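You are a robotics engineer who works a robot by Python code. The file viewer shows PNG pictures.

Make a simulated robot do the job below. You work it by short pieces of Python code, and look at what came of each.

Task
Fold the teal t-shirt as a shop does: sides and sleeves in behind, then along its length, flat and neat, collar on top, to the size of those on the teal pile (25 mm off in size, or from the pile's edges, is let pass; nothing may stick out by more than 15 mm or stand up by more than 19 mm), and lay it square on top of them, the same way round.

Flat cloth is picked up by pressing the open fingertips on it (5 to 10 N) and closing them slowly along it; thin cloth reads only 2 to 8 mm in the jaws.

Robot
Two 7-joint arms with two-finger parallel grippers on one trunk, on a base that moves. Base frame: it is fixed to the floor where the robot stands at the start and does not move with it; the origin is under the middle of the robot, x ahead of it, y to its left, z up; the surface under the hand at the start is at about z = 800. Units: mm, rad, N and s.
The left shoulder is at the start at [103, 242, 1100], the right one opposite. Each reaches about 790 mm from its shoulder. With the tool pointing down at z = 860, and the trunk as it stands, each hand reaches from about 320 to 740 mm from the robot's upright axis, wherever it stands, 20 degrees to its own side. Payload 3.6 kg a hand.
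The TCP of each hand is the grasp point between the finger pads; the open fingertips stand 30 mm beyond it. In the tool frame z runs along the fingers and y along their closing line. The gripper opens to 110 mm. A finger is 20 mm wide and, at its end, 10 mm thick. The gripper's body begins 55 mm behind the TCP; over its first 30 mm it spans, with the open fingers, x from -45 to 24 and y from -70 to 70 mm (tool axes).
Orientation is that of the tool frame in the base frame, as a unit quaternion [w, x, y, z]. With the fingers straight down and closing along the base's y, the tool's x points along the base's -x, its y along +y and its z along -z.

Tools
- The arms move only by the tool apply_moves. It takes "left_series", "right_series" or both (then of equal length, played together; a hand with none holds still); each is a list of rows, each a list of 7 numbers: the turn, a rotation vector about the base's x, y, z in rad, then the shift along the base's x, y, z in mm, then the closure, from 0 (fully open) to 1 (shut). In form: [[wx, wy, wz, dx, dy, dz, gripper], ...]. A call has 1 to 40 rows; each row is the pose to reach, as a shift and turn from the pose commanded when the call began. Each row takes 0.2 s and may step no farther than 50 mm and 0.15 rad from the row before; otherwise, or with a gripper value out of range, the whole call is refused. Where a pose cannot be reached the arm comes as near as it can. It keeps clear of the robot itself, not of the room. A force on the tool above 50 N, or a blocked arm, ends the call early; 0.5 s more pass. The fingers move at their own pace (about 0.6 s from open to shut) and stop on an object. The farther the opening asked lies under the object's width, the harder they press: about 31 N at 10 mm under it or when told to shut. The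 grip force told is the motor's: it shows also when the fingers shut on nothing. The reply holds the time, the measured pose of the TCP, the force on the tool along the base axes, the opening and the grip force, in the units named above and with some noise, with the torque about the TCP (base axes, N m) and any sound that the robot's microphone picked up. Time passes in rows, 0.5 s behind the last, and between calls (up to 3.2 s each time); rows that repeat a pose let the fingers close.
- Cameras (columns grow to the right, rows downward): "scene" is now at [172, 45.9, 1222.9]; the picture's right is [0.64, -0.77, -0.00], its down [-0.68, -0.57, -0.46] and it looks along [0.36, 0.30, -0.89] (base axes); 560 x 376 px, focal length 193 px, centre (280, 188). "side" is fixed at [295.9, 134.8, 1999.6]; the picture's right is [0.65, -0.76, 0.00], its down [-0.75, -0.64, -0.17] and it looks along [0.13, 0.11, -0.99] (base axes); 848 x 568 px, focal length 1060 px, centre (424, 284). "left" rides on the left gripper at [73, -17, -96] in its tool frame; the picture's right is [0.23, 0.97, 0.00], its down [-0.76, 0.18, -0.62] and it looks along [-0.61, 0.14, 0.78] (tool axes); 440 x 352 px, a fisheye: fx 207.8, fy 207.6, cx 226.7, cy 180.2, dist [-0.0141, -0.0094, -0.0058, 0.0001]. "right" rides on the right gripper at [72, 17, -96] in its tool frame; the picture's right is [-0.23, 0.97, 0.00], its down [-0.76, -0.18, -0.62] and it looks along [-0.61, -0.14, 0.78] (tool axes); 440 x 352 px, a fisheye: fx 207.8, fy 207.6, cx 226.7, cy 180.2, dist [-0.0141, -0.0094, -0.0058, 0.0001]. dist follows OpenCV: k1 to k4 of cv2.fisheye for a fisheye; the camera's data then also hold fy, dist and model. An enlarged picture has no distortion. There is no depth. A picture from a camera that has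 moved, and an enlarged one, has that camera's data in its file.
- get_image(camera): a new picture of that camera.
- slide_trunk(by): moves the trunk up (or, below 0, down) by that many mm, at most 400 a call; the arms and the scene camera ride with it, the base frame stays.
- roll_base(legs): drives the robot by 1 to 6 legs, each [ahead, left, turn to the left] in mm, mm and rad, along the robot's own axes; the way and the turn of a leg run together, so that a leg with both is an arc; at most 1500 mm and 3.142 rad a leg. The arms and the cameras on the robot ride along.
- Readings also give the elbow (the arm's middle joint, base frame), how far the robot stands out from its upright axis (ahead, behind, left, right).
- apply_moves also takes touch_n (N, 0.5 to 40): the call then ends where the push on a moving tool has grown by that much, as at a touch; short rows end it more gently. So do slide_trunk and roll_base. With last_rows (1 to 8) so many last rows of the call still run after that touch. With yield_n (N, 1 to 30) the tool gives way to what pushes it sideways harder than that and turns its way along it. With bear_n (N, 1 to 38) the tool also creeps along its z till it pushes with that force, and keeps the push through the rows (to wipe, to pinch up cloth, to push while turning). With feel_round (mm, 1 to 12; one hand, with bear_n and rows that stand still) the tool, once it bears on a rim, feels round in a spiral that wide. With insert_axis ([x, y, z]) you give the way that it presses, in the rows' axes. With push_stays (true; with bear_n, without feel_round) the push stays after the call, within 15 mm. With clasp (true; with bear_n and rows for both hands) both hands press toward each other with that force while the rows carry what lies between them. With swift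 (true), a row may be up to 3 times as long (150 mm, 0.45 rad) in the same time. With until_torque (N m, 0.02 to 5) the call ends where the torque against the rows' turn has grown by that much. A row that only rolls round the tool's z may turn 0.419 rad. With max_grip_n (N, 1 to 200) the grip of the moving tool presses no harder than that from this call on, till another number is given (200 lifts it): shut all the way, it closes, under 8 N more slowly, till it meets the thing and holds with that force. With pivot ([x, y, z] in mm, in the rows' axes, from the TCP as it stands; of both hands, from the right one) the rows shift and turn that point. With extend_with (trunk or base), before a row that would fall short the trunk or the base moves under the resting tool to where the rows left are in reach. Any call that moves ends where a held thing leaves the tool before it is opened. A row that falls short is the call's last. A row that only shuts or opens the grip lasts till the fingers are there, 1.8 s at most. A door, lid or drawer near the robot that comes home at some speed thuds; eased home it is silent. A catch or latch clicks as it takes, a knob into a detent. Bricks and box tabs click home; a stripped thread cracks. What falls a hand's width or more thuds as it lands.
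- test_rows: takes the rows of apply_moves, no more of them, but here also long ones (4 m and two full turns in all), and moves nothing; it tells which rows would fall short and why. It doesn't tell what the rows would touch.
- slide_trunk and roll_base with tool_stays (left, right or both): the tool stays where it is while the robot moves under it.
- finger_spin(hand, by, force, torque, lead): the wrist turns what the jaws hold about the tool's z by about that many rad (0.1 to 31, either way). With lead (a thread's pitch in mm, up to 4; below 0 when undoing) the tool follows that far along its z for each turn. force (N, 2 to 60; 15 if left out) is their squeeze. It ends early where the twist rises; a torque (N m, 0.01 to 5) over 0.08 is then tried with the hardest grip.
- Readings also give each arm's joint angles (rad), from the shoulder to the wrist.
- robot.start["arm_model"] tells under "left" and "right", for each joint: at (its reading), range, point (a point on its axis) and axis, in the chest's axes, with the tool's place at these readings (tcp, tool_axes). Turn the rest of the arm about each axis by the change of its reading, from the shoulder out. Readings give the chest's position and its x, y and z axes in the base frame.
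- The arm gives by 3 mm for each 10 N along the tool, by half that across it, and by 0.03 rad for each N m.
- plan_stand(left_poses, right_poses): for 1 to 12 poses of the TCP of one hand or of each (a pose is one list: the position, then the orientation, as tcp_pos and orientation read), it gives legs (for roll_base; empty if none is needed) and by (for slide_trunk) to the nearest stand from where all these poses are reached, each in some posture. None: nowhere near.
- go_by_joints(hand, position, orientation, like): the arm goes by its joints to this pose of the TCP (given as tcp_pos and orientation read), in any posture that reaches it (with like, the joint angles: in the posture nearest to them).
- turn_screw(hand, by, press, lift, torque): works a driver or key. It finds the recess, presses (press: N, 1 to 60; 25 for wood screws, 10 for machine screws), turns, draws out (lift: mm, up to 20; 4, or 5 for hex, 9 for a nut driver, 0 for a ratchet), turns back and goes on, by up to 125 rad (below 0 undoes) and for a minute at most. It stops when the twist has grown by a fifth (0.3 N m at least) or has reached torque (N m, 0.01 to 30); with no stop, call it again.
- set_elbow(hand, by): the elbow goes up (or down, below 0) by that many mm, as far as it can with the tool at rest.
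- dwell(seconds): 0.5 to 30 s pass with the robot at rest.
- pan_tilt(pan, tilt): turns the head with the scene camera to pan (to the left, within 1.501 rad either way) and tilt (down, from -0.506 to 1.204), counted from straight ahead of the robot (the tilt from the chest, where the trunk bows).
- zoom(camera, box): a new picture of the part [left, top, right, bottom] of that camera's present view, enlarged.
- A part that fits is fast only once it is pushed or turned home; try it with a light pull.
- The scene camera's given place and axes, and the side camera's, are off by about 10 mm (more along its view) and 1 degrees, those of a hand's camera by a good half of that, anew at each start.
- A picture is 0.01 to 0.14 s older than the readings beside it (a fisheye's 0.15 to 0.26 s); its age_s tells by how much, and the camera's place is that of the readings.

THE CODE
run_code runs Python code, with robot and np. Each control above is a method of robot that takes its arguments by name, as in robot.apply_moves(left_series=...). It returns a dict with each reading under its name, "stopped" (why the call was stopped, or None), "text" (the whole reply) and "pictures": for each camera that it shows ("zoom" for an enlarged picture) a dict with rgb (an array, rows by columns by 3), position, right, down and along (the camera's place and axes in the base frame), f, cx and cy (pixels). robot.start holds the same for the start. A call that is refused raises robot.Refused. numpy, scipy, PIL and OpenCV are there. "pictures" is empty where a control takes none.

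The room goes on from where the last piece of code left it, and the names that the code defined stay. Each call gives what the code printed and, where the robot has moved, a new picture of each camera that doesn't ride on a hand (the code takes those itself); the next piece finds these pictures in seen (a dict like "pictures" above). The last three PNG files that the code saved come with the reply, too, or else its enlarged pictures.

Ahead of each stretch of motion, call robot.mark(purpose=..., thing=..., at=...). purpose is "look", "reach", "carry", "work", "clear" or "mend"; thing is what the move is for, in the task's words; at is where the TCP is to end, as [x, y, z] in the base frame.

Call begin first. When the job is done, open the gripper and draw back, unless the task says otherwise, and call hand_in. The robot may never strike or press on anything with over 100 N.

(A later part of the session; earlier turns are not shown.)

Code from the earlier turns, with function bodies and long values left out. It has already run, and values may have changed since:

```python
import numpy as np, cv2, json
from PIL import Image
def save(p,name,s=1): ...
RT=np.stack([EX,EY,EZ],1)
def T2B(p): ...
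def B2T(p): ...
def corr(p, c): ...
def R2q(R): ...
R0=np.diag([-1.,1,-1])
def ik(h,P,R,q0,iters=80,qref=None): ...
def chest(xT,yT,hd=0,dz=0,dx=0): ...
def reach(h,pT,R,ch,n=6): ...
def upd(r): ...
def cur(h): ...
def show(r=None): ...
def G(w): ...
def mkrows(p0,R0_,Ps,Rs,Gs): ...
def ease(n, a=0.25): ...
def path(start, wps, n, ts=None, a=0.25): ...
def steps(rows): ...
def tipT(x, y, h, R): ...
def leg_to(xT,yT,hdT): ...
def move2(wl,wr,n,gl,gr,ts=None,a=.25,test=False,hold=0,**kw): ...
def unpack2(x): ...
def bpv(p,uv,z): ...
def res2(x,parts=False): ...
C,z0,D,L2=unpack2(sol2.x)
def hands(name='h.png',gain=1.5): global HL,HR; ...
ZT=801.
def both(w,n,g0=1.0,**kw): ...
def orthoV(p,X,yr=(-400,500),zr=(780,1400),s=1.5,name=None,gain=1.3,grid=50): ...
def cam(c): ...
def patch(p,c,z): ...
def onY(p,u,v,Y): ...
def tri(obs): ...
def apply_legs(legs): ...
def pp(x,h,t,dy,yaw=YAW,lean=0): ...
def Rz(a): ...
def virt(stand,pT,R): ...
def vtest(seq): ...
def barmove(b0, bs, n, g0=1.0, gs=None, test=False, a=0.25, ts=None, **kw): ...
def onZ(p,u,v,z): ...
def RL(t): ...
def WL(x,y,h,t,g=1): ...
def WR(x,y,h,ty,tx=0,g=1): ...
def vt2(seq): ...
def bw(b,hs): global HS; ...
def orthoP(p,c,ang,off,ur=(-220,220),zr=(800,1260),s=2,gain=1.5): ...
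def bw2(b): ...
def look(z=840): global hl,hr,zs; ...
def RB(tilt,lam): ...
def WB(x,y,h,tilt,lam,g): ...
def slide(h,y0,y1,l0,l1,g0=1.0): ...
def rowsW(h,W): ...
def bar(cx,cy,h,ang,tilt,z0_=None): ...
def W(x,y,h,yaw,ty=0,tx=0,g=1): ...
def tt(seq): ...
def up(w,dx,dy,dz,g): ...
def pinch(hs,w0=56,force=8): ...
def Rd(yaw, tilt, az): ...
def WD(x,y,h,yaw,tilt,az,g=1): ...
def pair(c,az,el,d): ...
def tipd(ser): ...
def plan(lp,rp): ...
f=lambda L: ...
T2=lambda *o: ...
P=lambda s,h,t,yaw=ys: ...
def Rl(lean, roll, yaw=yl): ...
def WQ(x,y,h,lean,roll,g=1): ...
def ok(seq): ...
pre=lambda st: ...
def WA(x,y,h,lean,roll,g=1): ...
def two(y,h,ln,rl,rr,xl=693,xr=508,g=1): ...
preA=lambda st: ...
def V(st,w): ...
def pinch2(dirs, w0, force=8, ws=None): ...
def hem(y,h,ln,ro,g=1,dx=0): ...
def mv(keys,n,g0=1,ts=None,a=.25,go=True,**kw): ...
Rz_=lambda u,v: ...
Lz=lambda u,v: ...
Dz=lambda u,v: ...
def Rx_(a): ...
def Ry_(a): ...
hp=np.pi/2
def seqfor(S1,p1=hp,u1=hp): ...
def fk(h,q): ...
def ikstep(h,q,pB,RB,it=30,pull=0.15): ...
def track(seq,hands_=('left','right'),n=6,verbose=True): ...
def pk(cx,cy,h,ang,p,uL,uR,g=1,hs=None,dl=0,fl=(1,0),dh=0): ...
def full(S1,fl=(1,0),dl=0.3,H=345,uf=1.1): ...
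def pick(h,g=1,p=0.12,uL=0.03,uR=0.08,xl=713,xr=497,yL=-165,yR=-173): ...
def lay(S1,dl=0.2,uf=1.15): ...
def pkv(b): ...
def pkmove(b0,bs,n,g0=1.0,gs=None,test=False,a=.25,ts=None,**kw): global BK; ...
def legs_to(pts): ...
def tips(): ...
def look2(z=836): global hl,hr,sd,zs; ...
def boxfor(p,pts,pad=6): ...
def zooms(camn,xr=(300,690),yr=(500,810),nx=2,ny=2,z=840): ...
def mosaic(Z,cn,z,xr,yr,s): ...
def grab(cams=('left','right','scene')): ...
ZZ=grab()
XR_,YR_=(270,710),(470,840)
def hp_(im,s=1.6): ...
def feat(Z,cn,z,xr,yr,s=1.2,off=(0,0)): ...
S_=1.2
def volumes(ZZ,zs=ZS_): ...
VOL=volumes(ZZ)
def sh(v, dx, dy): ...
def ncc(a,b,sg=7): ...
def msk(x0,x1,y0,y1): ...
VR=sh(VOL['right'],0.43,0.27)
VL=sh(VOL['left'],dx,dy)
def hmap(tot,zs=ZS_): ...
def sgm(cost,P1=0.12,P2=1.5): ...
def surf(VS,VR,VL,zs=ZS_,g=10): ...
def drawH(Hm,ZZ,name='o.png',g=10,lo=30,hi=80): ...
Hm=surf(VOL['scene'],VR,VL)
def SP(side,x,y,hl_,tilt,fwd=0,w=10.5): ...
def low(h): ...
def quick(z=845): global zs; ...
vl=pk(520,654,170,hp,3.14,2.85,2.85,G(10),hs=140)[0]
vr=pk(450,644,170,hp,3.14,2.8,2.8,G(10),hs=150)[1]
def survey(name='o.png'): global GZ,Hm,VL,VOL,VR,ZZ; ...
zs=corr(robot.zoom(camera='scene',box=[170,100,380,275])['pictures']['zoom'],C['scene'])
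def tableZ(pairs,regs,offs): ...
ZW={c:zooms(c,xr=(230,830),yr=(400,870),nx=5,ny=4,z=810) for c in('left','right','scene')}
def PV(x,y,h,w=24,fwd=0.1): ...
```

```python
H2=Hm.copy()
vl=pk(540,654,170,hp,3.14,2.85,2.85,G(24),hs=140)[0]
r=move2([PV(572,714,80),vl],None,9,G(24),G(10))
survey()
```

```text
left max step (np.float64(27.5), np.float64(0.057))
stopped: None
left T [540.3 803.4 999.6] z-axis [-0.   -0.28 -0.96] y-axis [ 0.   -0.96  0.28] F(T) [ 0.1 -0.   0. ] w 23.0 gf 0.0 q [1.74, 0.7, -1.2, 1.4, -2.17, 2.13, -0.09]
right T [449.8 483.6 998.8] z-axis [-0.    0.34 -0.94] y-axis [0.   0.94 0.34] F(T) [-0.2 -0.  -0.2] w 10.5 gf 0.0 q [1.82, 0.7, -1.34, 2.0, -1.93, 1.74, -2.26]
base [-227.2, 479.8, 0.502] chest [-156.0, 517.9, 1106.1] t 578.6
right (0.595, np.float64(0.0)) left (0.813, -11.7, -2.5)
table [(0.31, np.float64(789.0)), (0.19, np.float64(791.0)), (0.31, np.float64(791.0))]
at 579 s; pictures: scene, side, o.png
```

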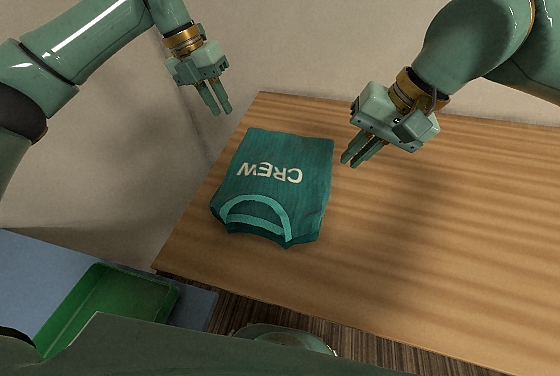

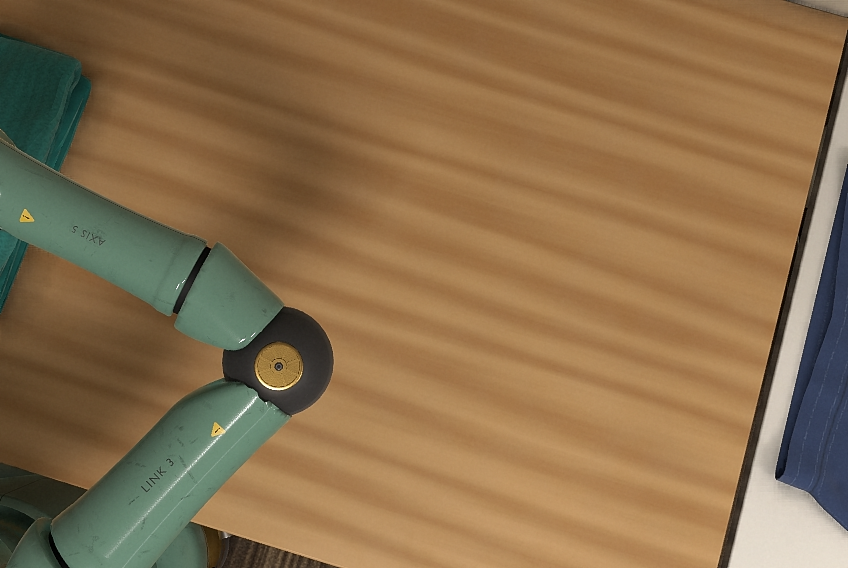

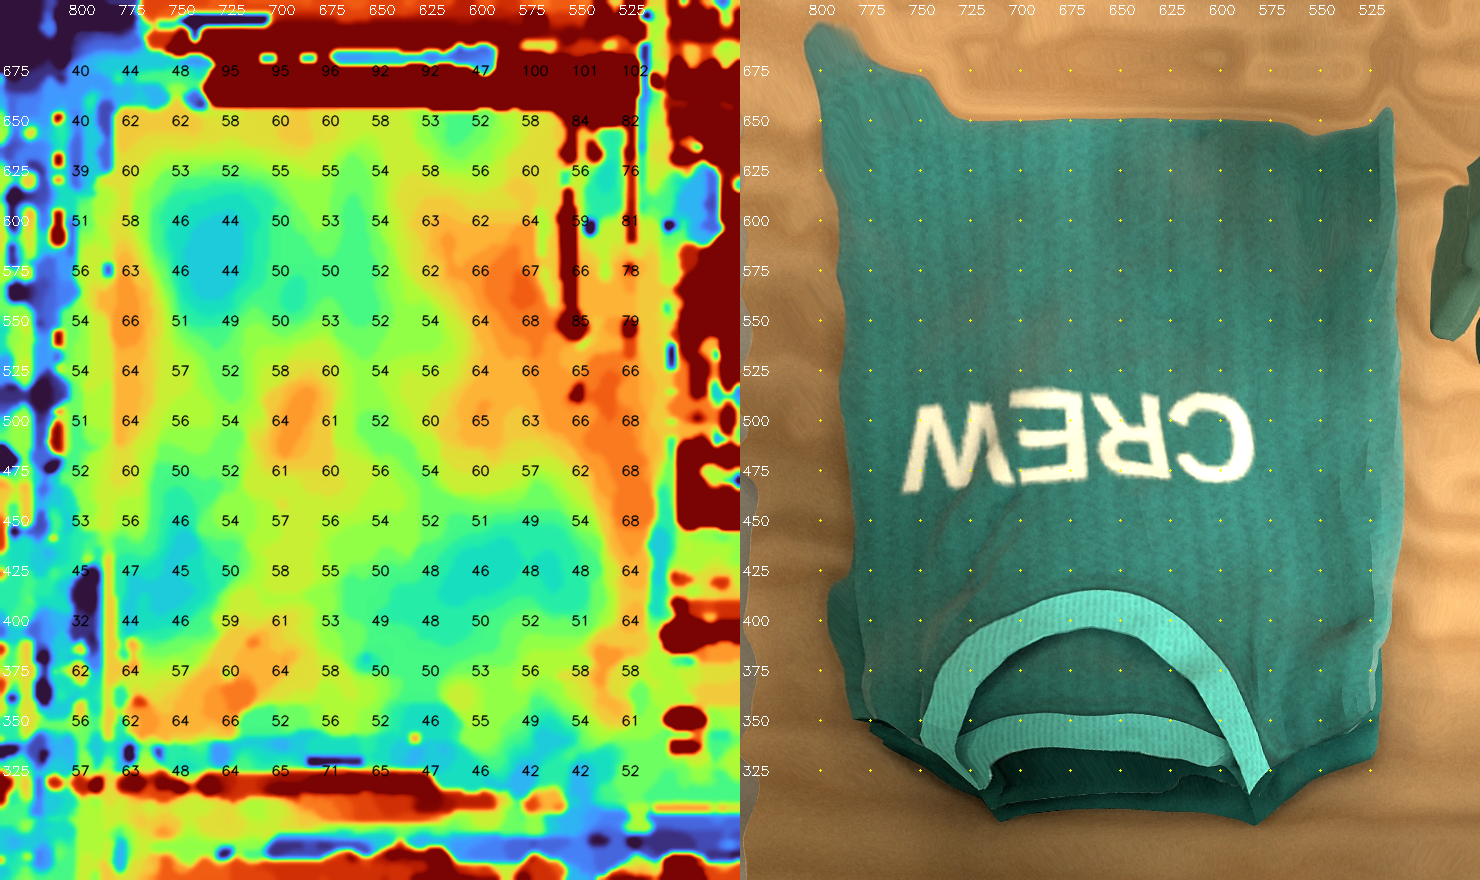

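```python
H3=Hm.copy()
def PP(side,x,y,h,w,fwd=0.08):
    R=RT@Ry_(-fwd)@Rz(-np.pi if side=='left' else 0)@R0
    o=(10,3) if side=='left' else (7,8)
    return (tipT(x-o[0],y-o[1],h,R),R,G(w))
def patrows(side,pats,hb):
    # pats: (x, ya, yb) in map coordinates; hand stands above the first one
    W_=[]
    for i,(x,ya,yb) in enumerate(pats):
        y=(ya+yb)/2; w=abs(ya-yb)-10; f=0.2 if x>600 else 0.08
        if i:
            xp,yp,wp_,fp=prev
            W_+=[PP(side,xp+(x-xp)*.15,yp+(y-yp)*.15,78,wp_,fp),PP(side,(xp+x)/2,(yp+y)/2,86,(w+wp_)/2,(f+fp)/2),PP(side,xp+(x-xp)*.92,yp+(y-yp)*.92,78,w,f)]
        W_+=[PP(side,x,y,hh,w,f) for hh in(54,hb+3,hb,56)]; prev=(x,y,w,f)
    x,y,w,f=prev; W_+=[PP(side,x,y,85,w,f)]
    return W_
PL=[(640,770,695),(572,775,700),(503,773,692),(440,768,692),(368,756,714)]
PR=[(638,615,548),(570,597,540),(505,598,533),(442,598,531),(375,602,535)]
robot.mark(purpose='work',thing='teal t-shirt: pat it flat',at=[float(v) for v in T2B([358,732,915])])
r=move2([PP('left',640,732.5,85,65,0.2)],[PP('right',638,581.5-6,85,57,0.2)],10,G(24),G(10),test=True); print(tipd(r))
```

```text
left max step (np.float64(17.1), np.float64(0.043))
right max step (np.float64(25.8), np.float64(0.049))
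every row is in reach
[308, 293, 274, 255, 236, 217, 199, 181, 168, 162]
at 579 s; pictures: scene, side
```

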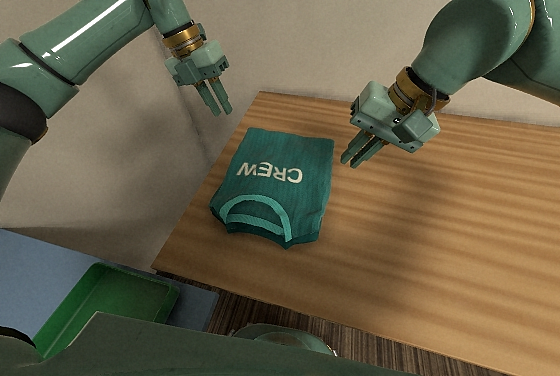

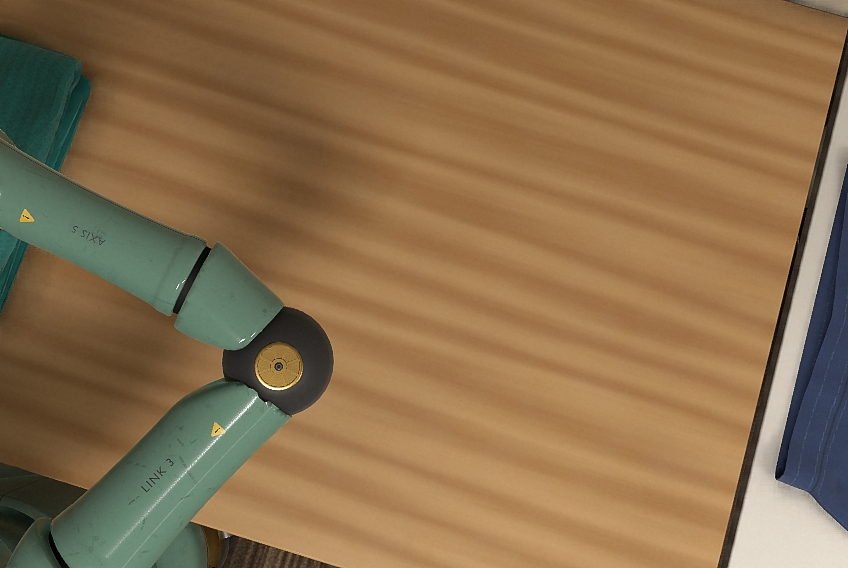

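```python
def PP(side,x,y,h,w,fwd=0.08):
    sg=1 if side=='left' else -1
    R=RT@Ry_(-fwd)@Rx_(-sg*0.04)@Rz(-np.pi if side=='left' else 0)@R0
    o=(10,3) if side=='left' else (7,8)
    return (tipT(x-o[0],y-o[1],h,R),R,G(w))
PL=[(638,770,700),(572,775,700),(503,773,692),(440,768,692),(368,756,714)]
PR=[(636,607,545),(570,597,540),(505,598,533),(442,598,531),(375,602,535)]
r=move2([PP('left',638,735,85,60,0.2)],[PP('right',636,576,85,52,0.2)],10,G(24),G(10))
ser={**rowsW('left',patrows('left',PL,33)),**rowsW('right',patrows('right',PR,35))}
print(len(ser['left_series']),steps(ser['left_series']),steps(ser['right_series'])); t=robot.test_rows(**ser)['text']; print(t,min(tipd(ser)))
if 'every row' in t:
    r=robot.apply_moves(**ser); show(r)
```

```text
left max step (np.float64(16.7), np.float64(0.039))
right max step (np.float64(25.6), np.float64(0.045))
stopped: None
left T [621.7 732.7 915.4] z-axis [ 0.2  -0.04 -0.98] y-axis [-0.01 -1.    0.04] F(T) [-0.2  0.1  0.4] w 60.8 gf 0.0 q [1.65, 0.38, -1.29, 1.2, -2.48, 1.87, 0.08]
right T [623.1 566.8 915.6] z-axis [ 0.2   0.04 -0.98] y-axis [-0.01  1.    0.04] F(T) [-0.1 -0.4  0. ] w 50.3 gf 0.0 q [1.85, 0.11, -1.66, 1.07, -2.14, 1.65, -2.58]
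base [-227.2, 479.8, 0.502] chest [-156.1, 517.8, 1106.7] t 581.3
33 (np.float64(31.4), np.float64(0.06)) (np.float64(31.2), np.float64(0.06))
every row is in reach 164
stopped: None
left T [355.8 734.  916.1] z-axis [ 0.08 -0.04 -1.  ] y-axis [ 0.   -1.    0.04] F(T) [-0.3  0.1 -0.2] w 30.8 gf 0.2 q [1.51, 0.83, -1.23, 2.35, -2.46, 2.16, 0.62]
right T [365.2 559.6 915.8] z-axis [ 0.08  0.04 -1.  ] y-axis [-0.    1.    0.04] F(T) [-0.1 -0.2 -0.2] w 56.9 gf 0.1 q [1.83, 0.28, -1.58, 2.09, -2.24, 1.88, -1.83]
base [-227.2, 479.8, 0.502] chest [-156.0, 518.1, 1105.9] t 588.3
at 588 s; pictures: scene, side
```

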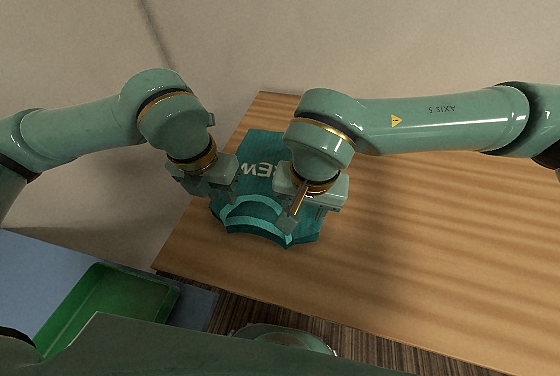

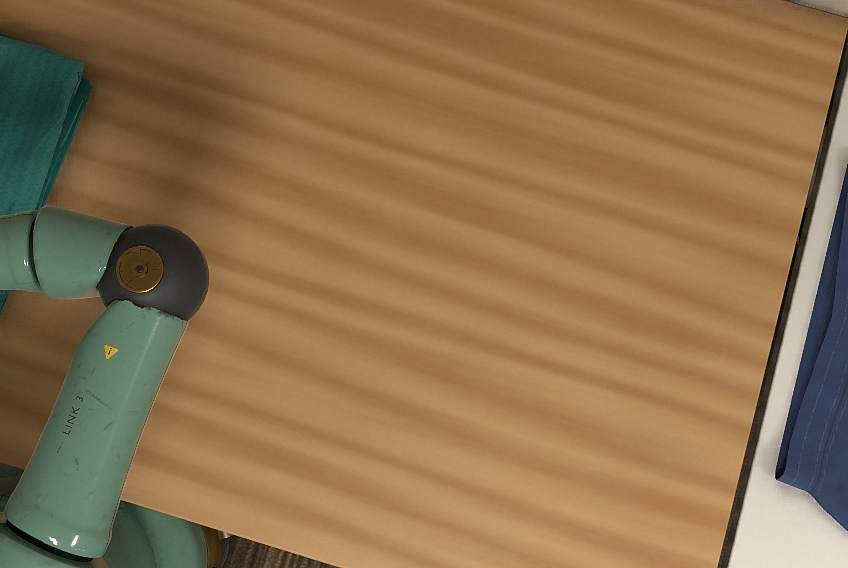

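```python
robot.mark(purpose='clear',thing='teal t-shirt on the pile',at=[float(v) for v in T2B([500,804,1000])])
vl=pk(500,654,170,hp,3.14,2.85,2.85,G(30),hs=140)[0]; vr=pk(460,644,190,hp,3.14,2.8,2.8,G(56),hs=165)[1]
r=move2([vl],[vr],9,G(32),G(57))
survey(); hands()
zs=corr(robot.zoom(camera='scene',box=[170,100,380,275])['pictures']['zoom'],C['scene']); save(np.clip(zs['rgb']*1.6,0,255),'z.png',1.6)
```

```text
left max step (np.float64(24.4), np.float64(0.036))
right max step (np.float64(22.6), np.float64(0.043))
stopped: None
left T [ 500.   801.6 1000.2] z-axis [-0.01 -0.28 -0.96] y-axis [-0.   -0.96  0.28] F(T) [-0.2 -0.2  0.3] w 30.8 gf 0.1 q [1.7, 0.8, -1.16, 1.61, -2.15, 2.14, 0.0]
right T [ 460.7  468.9 1019.2] z-axis [-0.01  0.34 -0.94] y-axis [0.   0.94 0.34] F(T) [-0.2  0.2 -0.2] w 56.9 gf 0.1 q [1.87, 0.72, -1.33, 1.96, -1.9, 1.78, -2.34]
base [-227.2, 479.8, 0.502] chest [-155.9, 517.9, 1105.9] t 590.6
right (0.557, np.float64(1.0)) left (0.828, -9.2, -5.0)
table [(0.34, np.float64(789.0)), (0.11, np.float64(790.0)), (0.28, np.float64(789.0))]
at 591 s; pictures: scene, side, o.png, h.png, z.png
```

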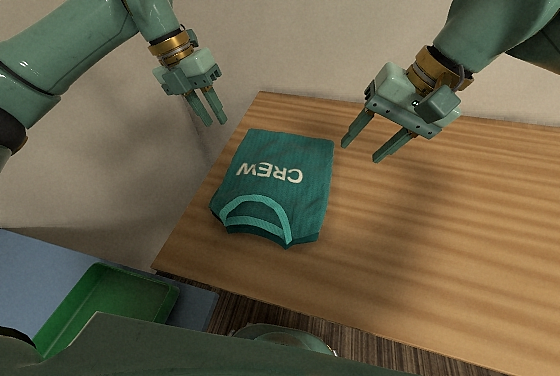

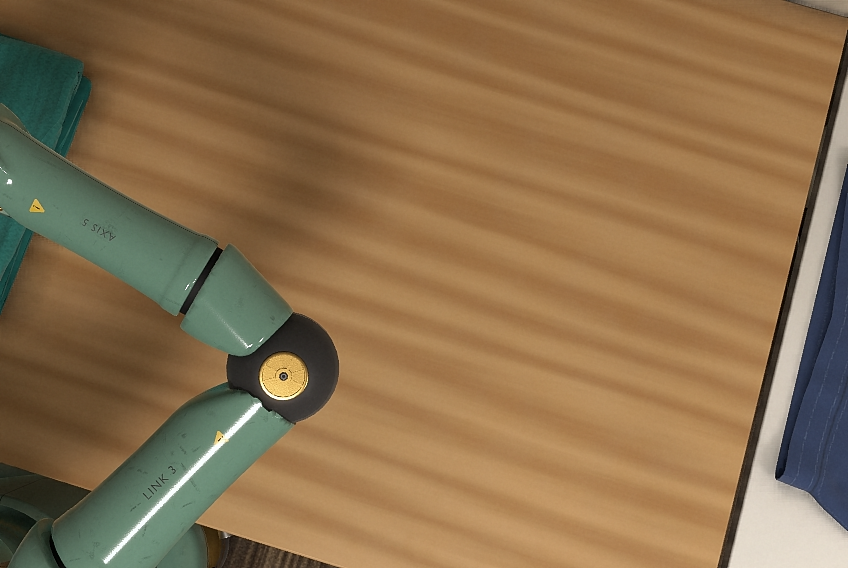

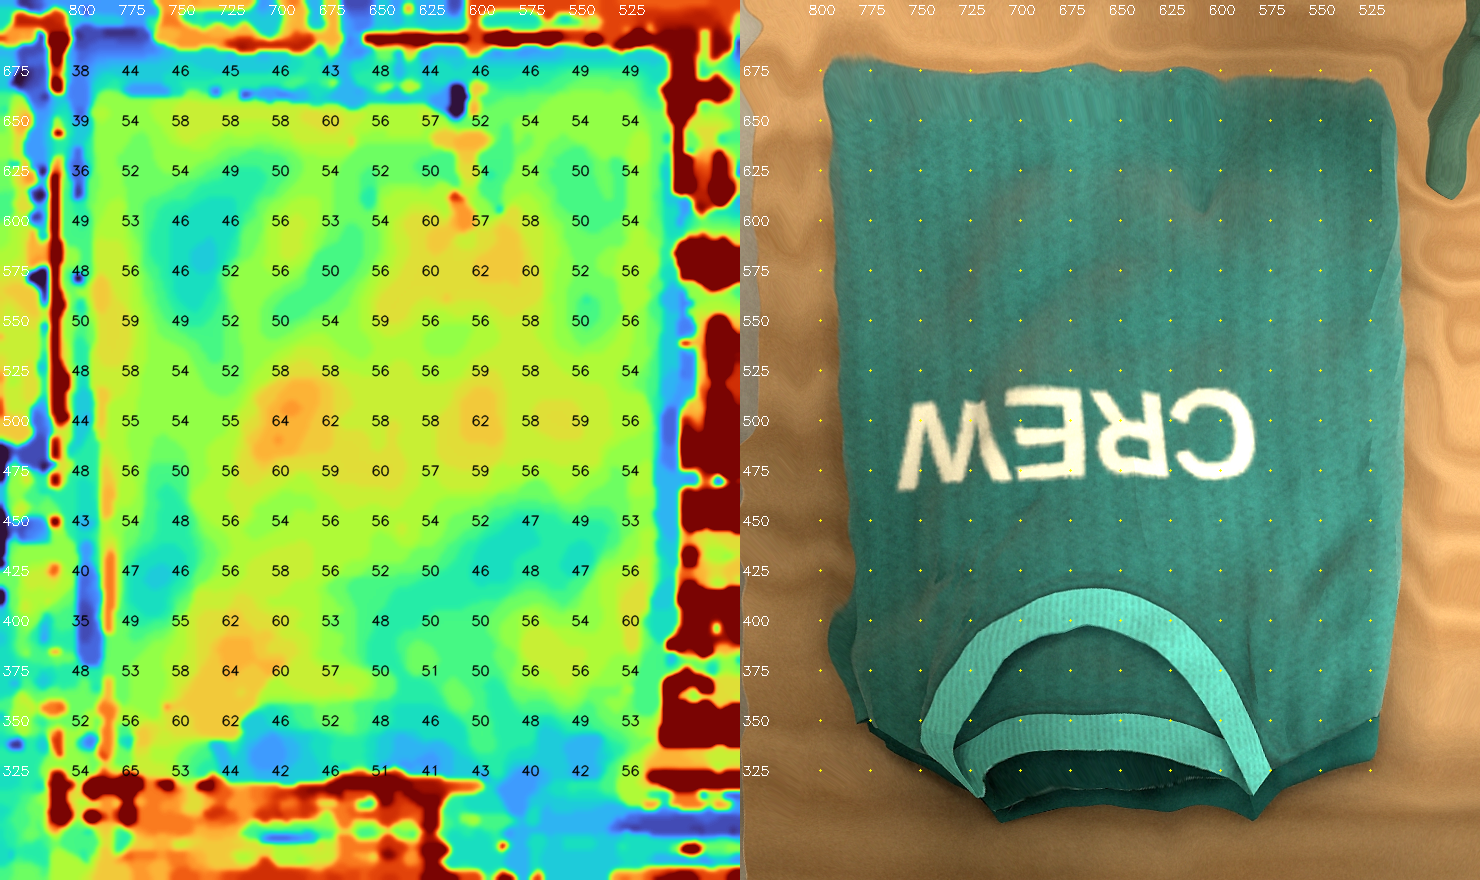

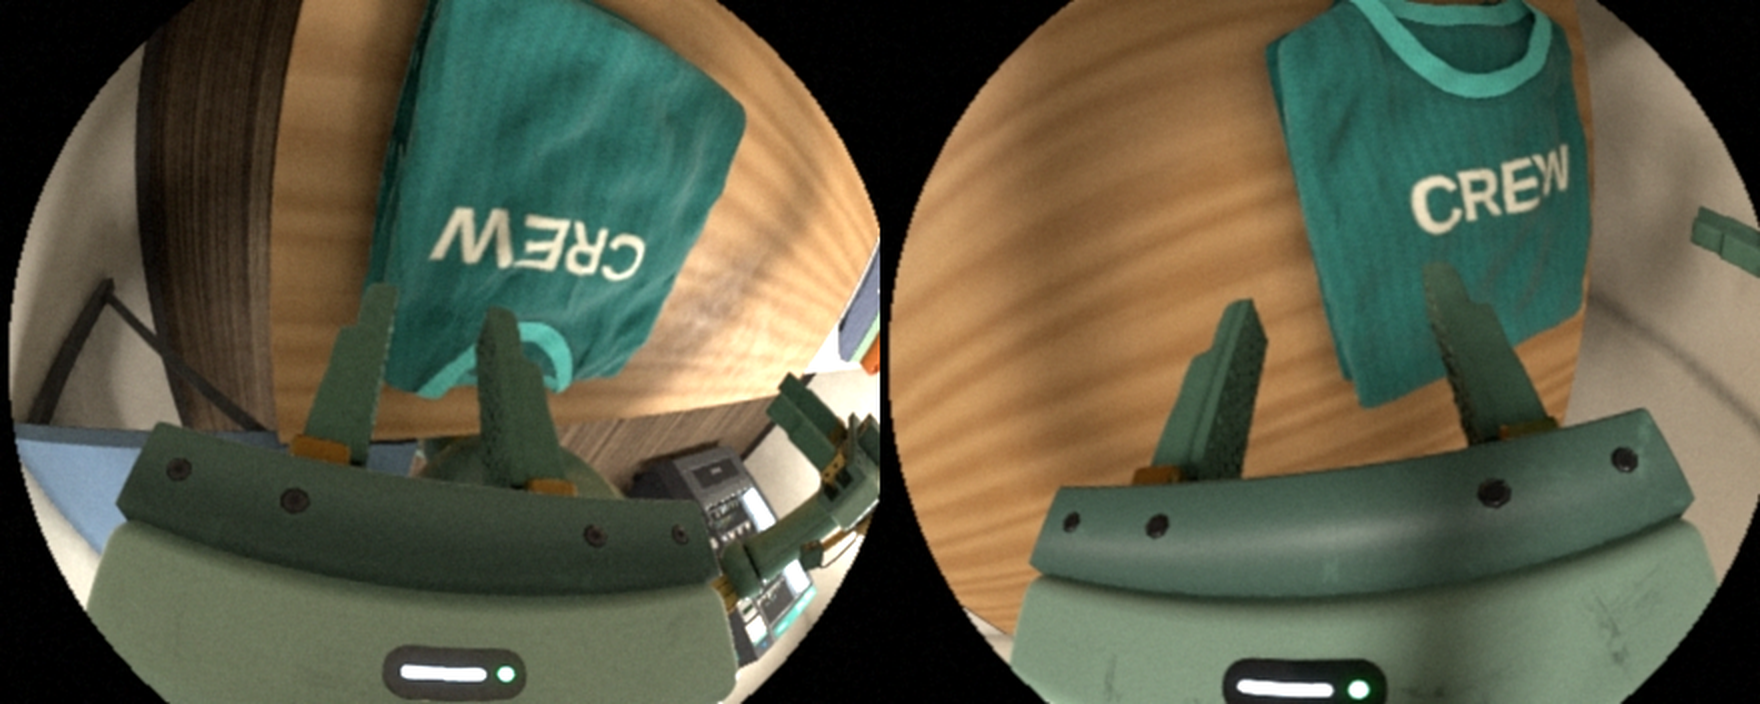

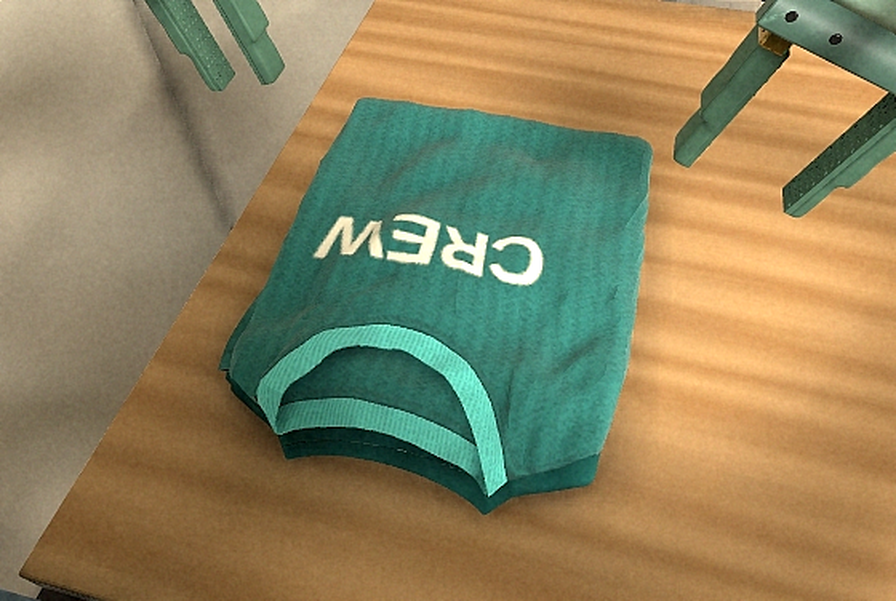

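```python
H4=Hm.copy()
robot.mark(purpose='work',thing='teal t-shirt: press the last humps flat',at=[float(v) for v in T2B([486,727,862])])
L1=lambda h:PP('left',495,730,h,54); R1=lambda h:PP('right',500,568,h,54)
r=move2([L1(90),L1(36)],[R1(90),R1(38)],11,G(32),G(57))
def press(wl,wr,n=4):
    r=robot.apply_moves(left_series=[[0,0,0,0,0,0,G(wl)]]*n,right_series=[[0,0,0,0,0,0,G(wr)]]*n,bear_n=7); show(r); print(low('left'),low('right'))
press(54,54)
L2=lambda h:PP('left',372,727,h,18); R2=lambda h:PP('right',580,603,h,24,0.12)
ser=move2([L1(76),PP('left',435,732,88,36),L2(78),L2(36)],[R1(76),PP('right',540,585,88,38,0.1),R2(78),R2(38)],14,G(54),G(54),test=True); print(tipd(ser))
```

```text
left max step (np.float64(21.3), np.float64(0.043))
right max step (np.float64(25.0), np.float64(0.048))
stopped: None
left T [482.4 728.7 867. ] z-axis [ 0.08 -0.05 -1.  ] y-axis [-0.01 -1.    0.05] F(T) [0.4 0.  2.8] w 53.8 gf 0.1 q [1.49, 0.64, -1.31, 1.82, -2.49, 1.97, 0.37]
right T [490.2 558.6 870. ] z-axis [ 0.08  0.04 -1.  ] y-axis [-0.    1.    0.04] F(T) [ 0.4 -0.1  1.6] w 53.8 gf 0.0 q [1.76, 0.29, -1.65, 1.65, -2.22, 1.72, -2.19]
base [-227.2, 479.8, 0.502] chest [-156.4, 517.7, 1106.5] t 593.2
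stopped: None
left T [482.5 728.3 863.8] z-axis [ 0.08 -0.05 -1.  ] y-axis [-0.01 -1.    0.05] F(T) [ 0.3 -0.   3.9] w 53.8 gf 0.1 q [1.48, 0.64, -1.31, 1.82, -2.49, 1.96, 0.38]
right T [490.1 558.5 866.3] z-axis [ 0.08  0.04 -1.  ] y-axis [-0.    1.    0.04] F(T) [ 0.2 -0.1  3.6] w 53.8 gf 0.0 q [1.75, 0.29, -1.66, 1.65, -2.22, 1.71, -2.19]
base [-227.2, 479.8, 0.502] chest [-156.5, 517.5, 1106.4] t 594.6
[485.5 763.8  31.3] [492.6 522.9  33.9]
left max step (np.float64(23.3), np.float64(0.004))
right max step (np.float64(18.1), np.float64(0.007))
every row is in reach
[167, 167, 167, 167, 168, 174, 187, 205, 229, 246, 247, 247, 247, 247]
at 595 s; pictures: scene, side
```

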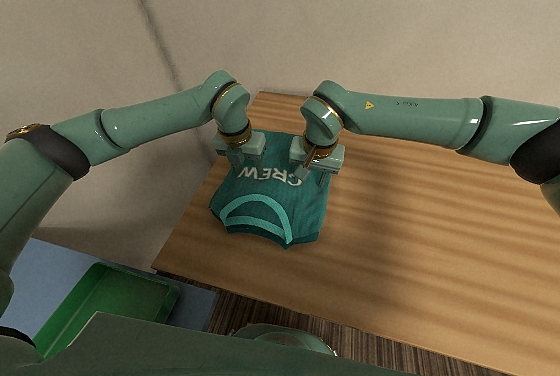

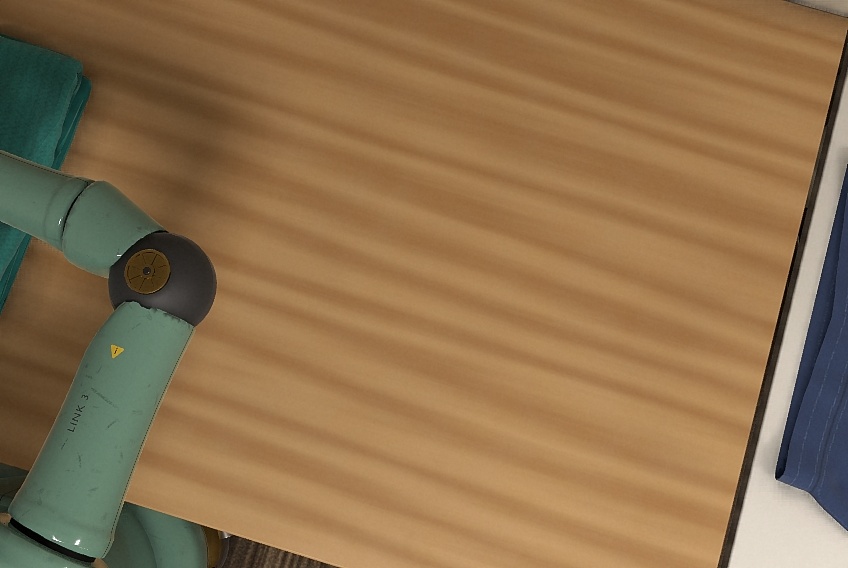

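```python
r=robot.apply_moves(**ser); show(r)
press(18,24)
robot.mark(purpose='clear',thing='teal t-shirt on the pile',at=[float(v) for v in T2B([480,810,1020])])
vl=pk(480,654,190,hp,3.14,2.85,2.85,G(70),hs=150)[0]; vr=pk(460,644,200,hp,3.14,2.8,2.8,G(70),hs=170)[1]
r=move2([L2(80),vl],[R2(82),vr],11,G(18),G(24))
survey(); hands()
zs=corr(robot.zoom(camera='scene',box=[170,100,380,275])['pictures']['zoom'],C['scene']); save(np.clip(zs['rgb']*1.6,0,255),'z.png',1.6)
```

```text
stopped: None
left T [360.3 725.1 865.9] z-axis [ 0.08 -0.04 -1.  ] y-axis [ 0.   -1.    0.04] F(T) [-0.2  0.2  1.5] w 17.6 gf 0.0 q [1.42, 0.8, -1.33, 2.31, -2.55, 2.05, 0.67]
right T [570.  594.4 868.1] z-axis [ 0.12  0.04 -0.99] y-axis [-0.01  1.    0.04] F(T) [ 0.  -0.2  1.6] w 23.8 gf 0.0 q [1.76, 0.09, -1.66, 1.18, -2.18, 1.67, -2.44]
base [-227.2, 479.8, 0.502] chest [-155.9, 518.0, 1105.9] t 597.9
stopped: None
left T [359.9 725.  861.2] z-axis [ 0.08 -0.04 -1.  ] y-axis [ 0.   -1.    0.04] F(T) [ 0.  -0.4  2. ] w 17.6 gf 0.1 q [1.41, 0.8, -1.34, 2.31, -2.56, 2.04, 0.67]
right T [570.  594.7 863.2] z-axis [ 0.12  0.04 -0.99] y-axis [-0.01  1.    0.04] F(T) [-0.4 -0.4  2.7] w 23.8 gf 0.1 q [1.75, 0.09, -1.66, 1.18, -2.18, 1.66, -2.44]
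base [-227.2, 479.8, 0.502] chest [-156.2, 517.8, 1105.9] t 599.2
[362.2 742.7  29.6] [573.6 574.   31.6]
left max step (np.float64(33.5), np.float64(0.037))
right max step (np.float64(36.8), np.float64(0.045))
stopped: None
left T [ 480.2  813.3 1019.5] z-axis [-0.   -0.29 -0.96] y-axis [ 0.   -0.96  0.29] F(T) [0.2 0.1 0.1] w 71.0 gf 0.0 q [1.74, 0.87, -1.16, 1.69, -2.11, 2.16, 0.02]
right T [ 460.1  463.  1029.1] z-axis [ 0.    0.34 -0.94] y-axis [-0.    0.94  0.34] F(T) [-0.2  0.1  0.1] w 70.6 gf 0.1 q [1.89, 0.74, -1.32, 1.96, -1.88, 1.8, -2.35]
base [-227.2, 479.8, 0.502] chest [-155.9, 518.0, 1105.5] t 602.2
right (0.532, np.float64(0.0)) left (0.83, -8.3, -4.2)
table [(0.32, np.float64(789.0)), (0.1, np.float64(790.0)), (0.31, np.float64(791.0))]
at 602 s; pictures: scene, side, o.png, h.png, z.png
```

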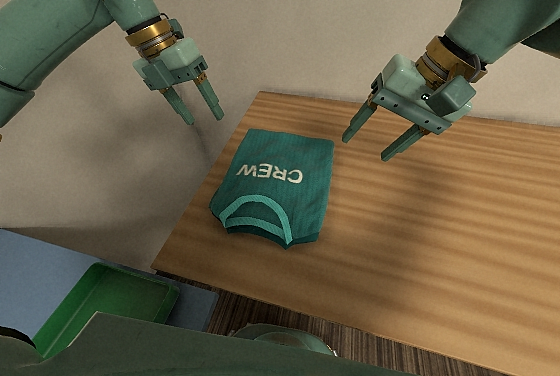

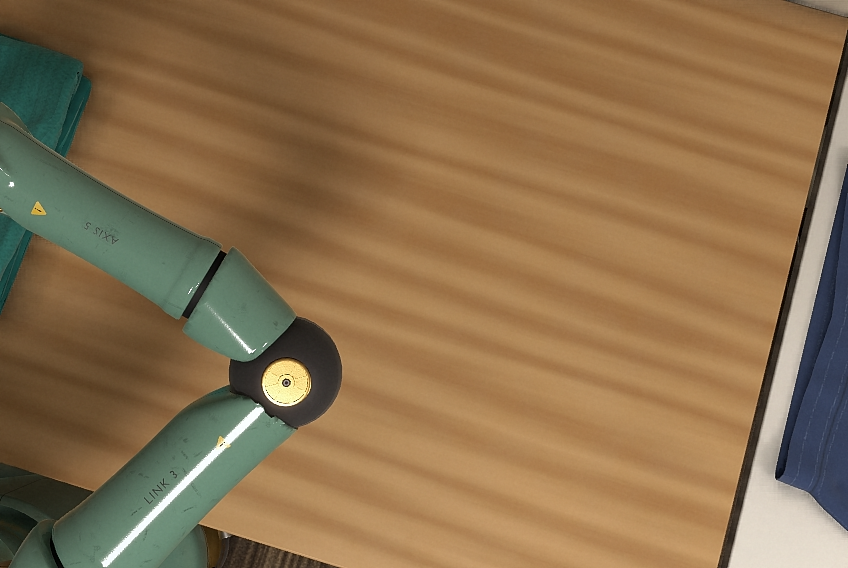

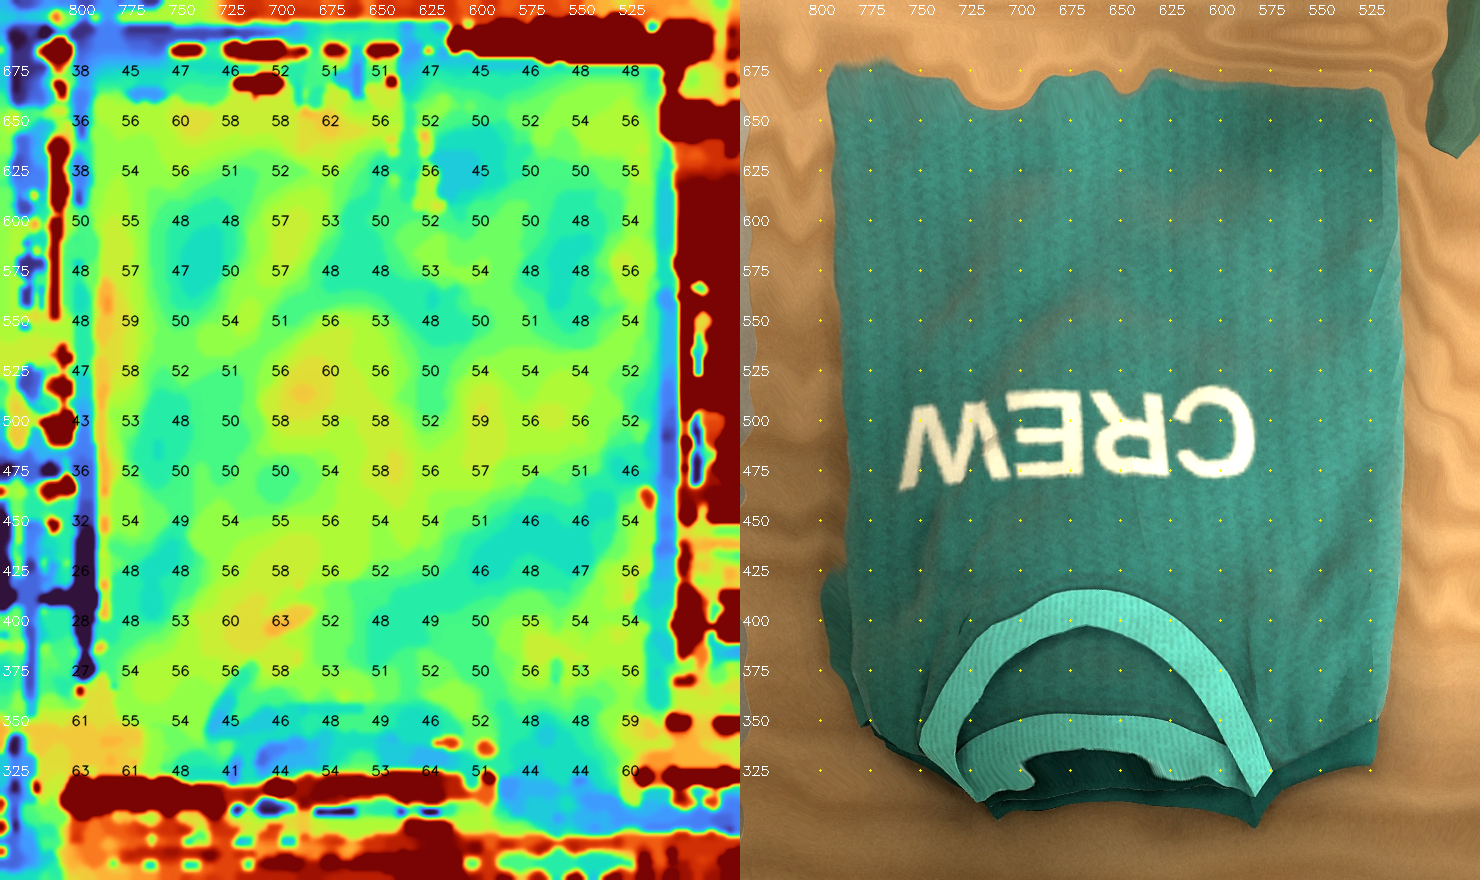

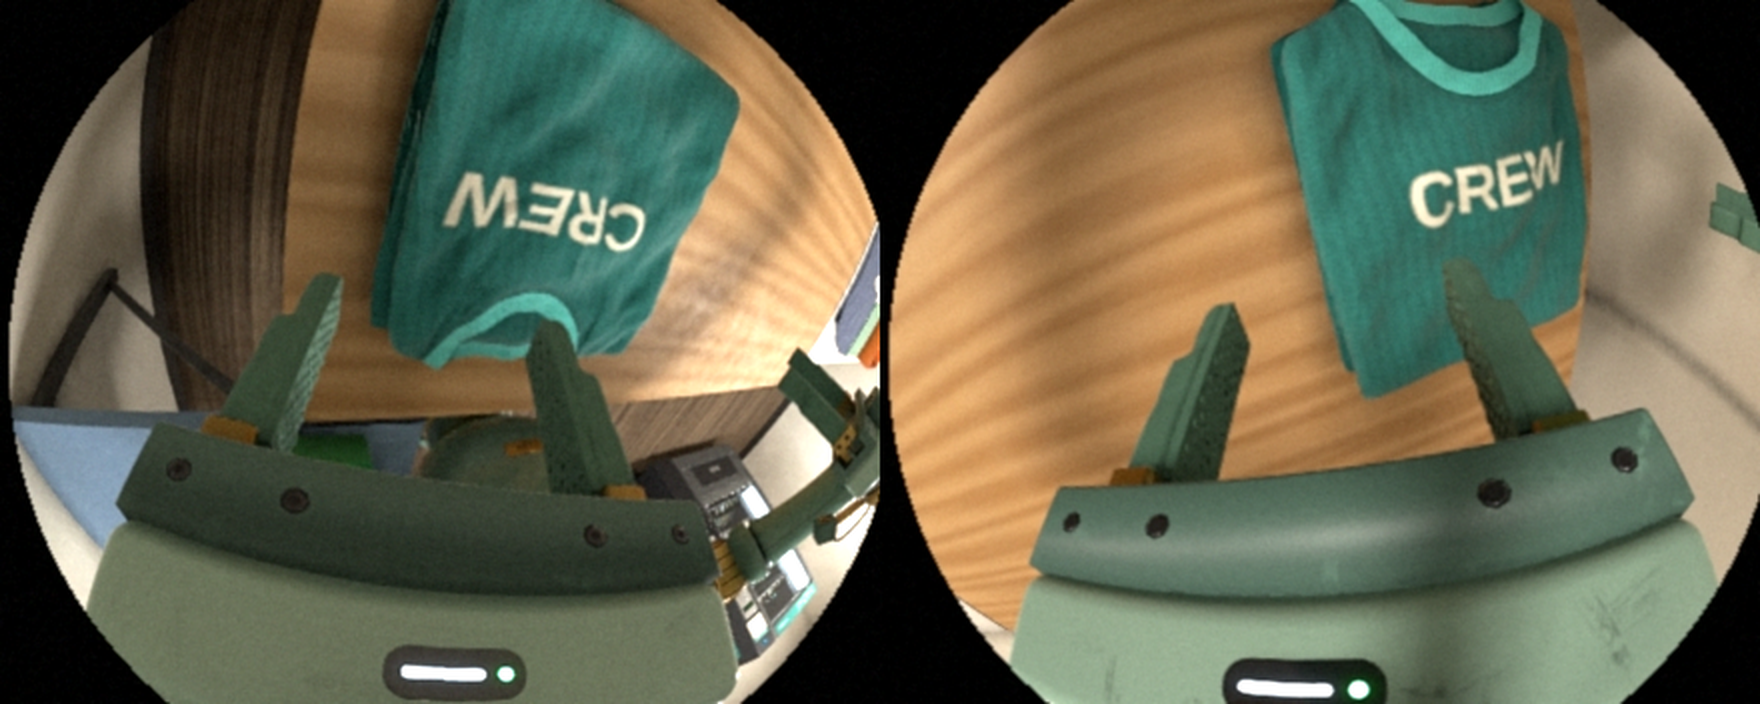

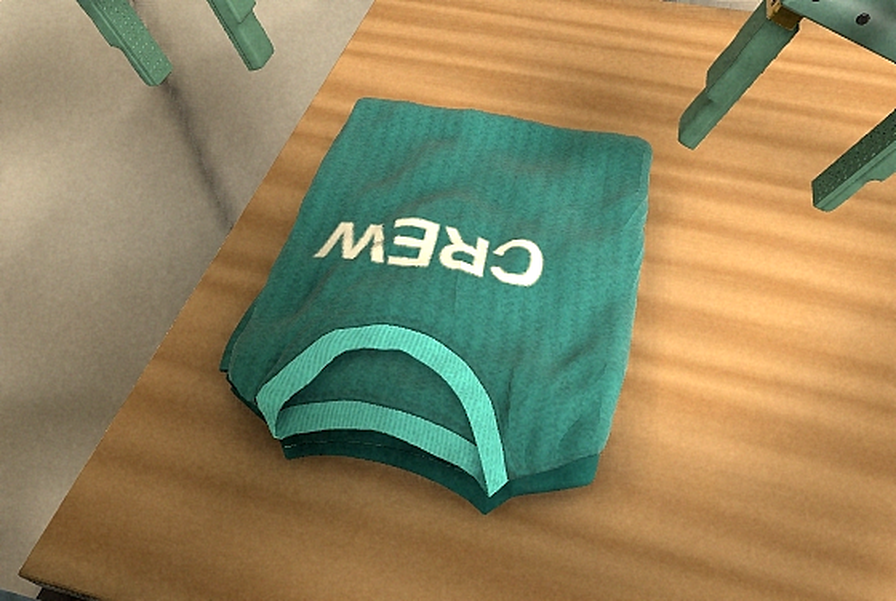

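```python
def gridim(im,xr,yr,s):
    im=np.ascontiguousarray(im); ov=im.copy()
    for y in range(int(np.ceil(yr[0]/25)*25),int(yr[1]),25): cv2.line(ov,(int((yr[1]-y)*s),0),(int((yr[1]-y)*s),im.shape[0]),(255,255,0),1)
    for x in range(int(np.ceil(xr[0]/25)*25),int(xr[1]),25): cv2.line(ov,(0,int((xr[1]-x)*s)),(im.shape[1],int((xr[1]-x)*s)),(255,255,0),1)
    im=cv2.addWeighted(im,.8,ov,.2,0)
    for y in range(int(np.ceil(yr[0]/25)*25),int(yr[1]),25): cv2.putText(im,str(y),(int((yr[1]-y)*s)+2,12),0,.4,(255,255,255),1)
    for x in range(int(np.ceil(xr[0]/25)*25),int(xr[1]),25): cv2.putText(im,str(x),(2,int((xr[1]-x)*s)-2),0,.4,(255,255,255),1)
    return im
xr=(280,700); s=2.4
sz=robot.zoom(camera='side',box=[0,10,150,330])['pictures']['zoom']
a_=gridim(np.clip(mosaic(ZZ['left'],'left',835,xr,(680,830),s)[0]*2,0,255).astype(np.uint8),xr,(680,830),s)
b_=gridim(np.clip(mosaic(ZZ['right'],'right',835,xr,(470,620),s)[0]*2,0,255).astype(np.uint8),xr,(470,620),s)
c_=gridim(np.clip(mosaic([(None,sz,None)],'side',835,xr,(470,640),s)[0]*1.7,0,255).astype(np.uint8),xr,(470,640),s)
Image.fromarray(np.hstack([a_,b_,c_])).save('o.png')
mm=msk(350,655,520,785); print(np.percentile(Hm[mm],[2,50,98,100]))
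q=robot.zoom(camera='scene',box=[195,185,335,262])['pictures']['zoom']; save(np.clip(q['rgb']*2.0,0,255),'z.png',2.2)
save(np.clip(robot.get_image(camera='scene')['pictures']['scene']['rgb']*1.3,0,255),'a.png',2)
```

```text
[46. 52. 60. 66.]
at 602 s; pictures: o.png, z.png, a.png
```

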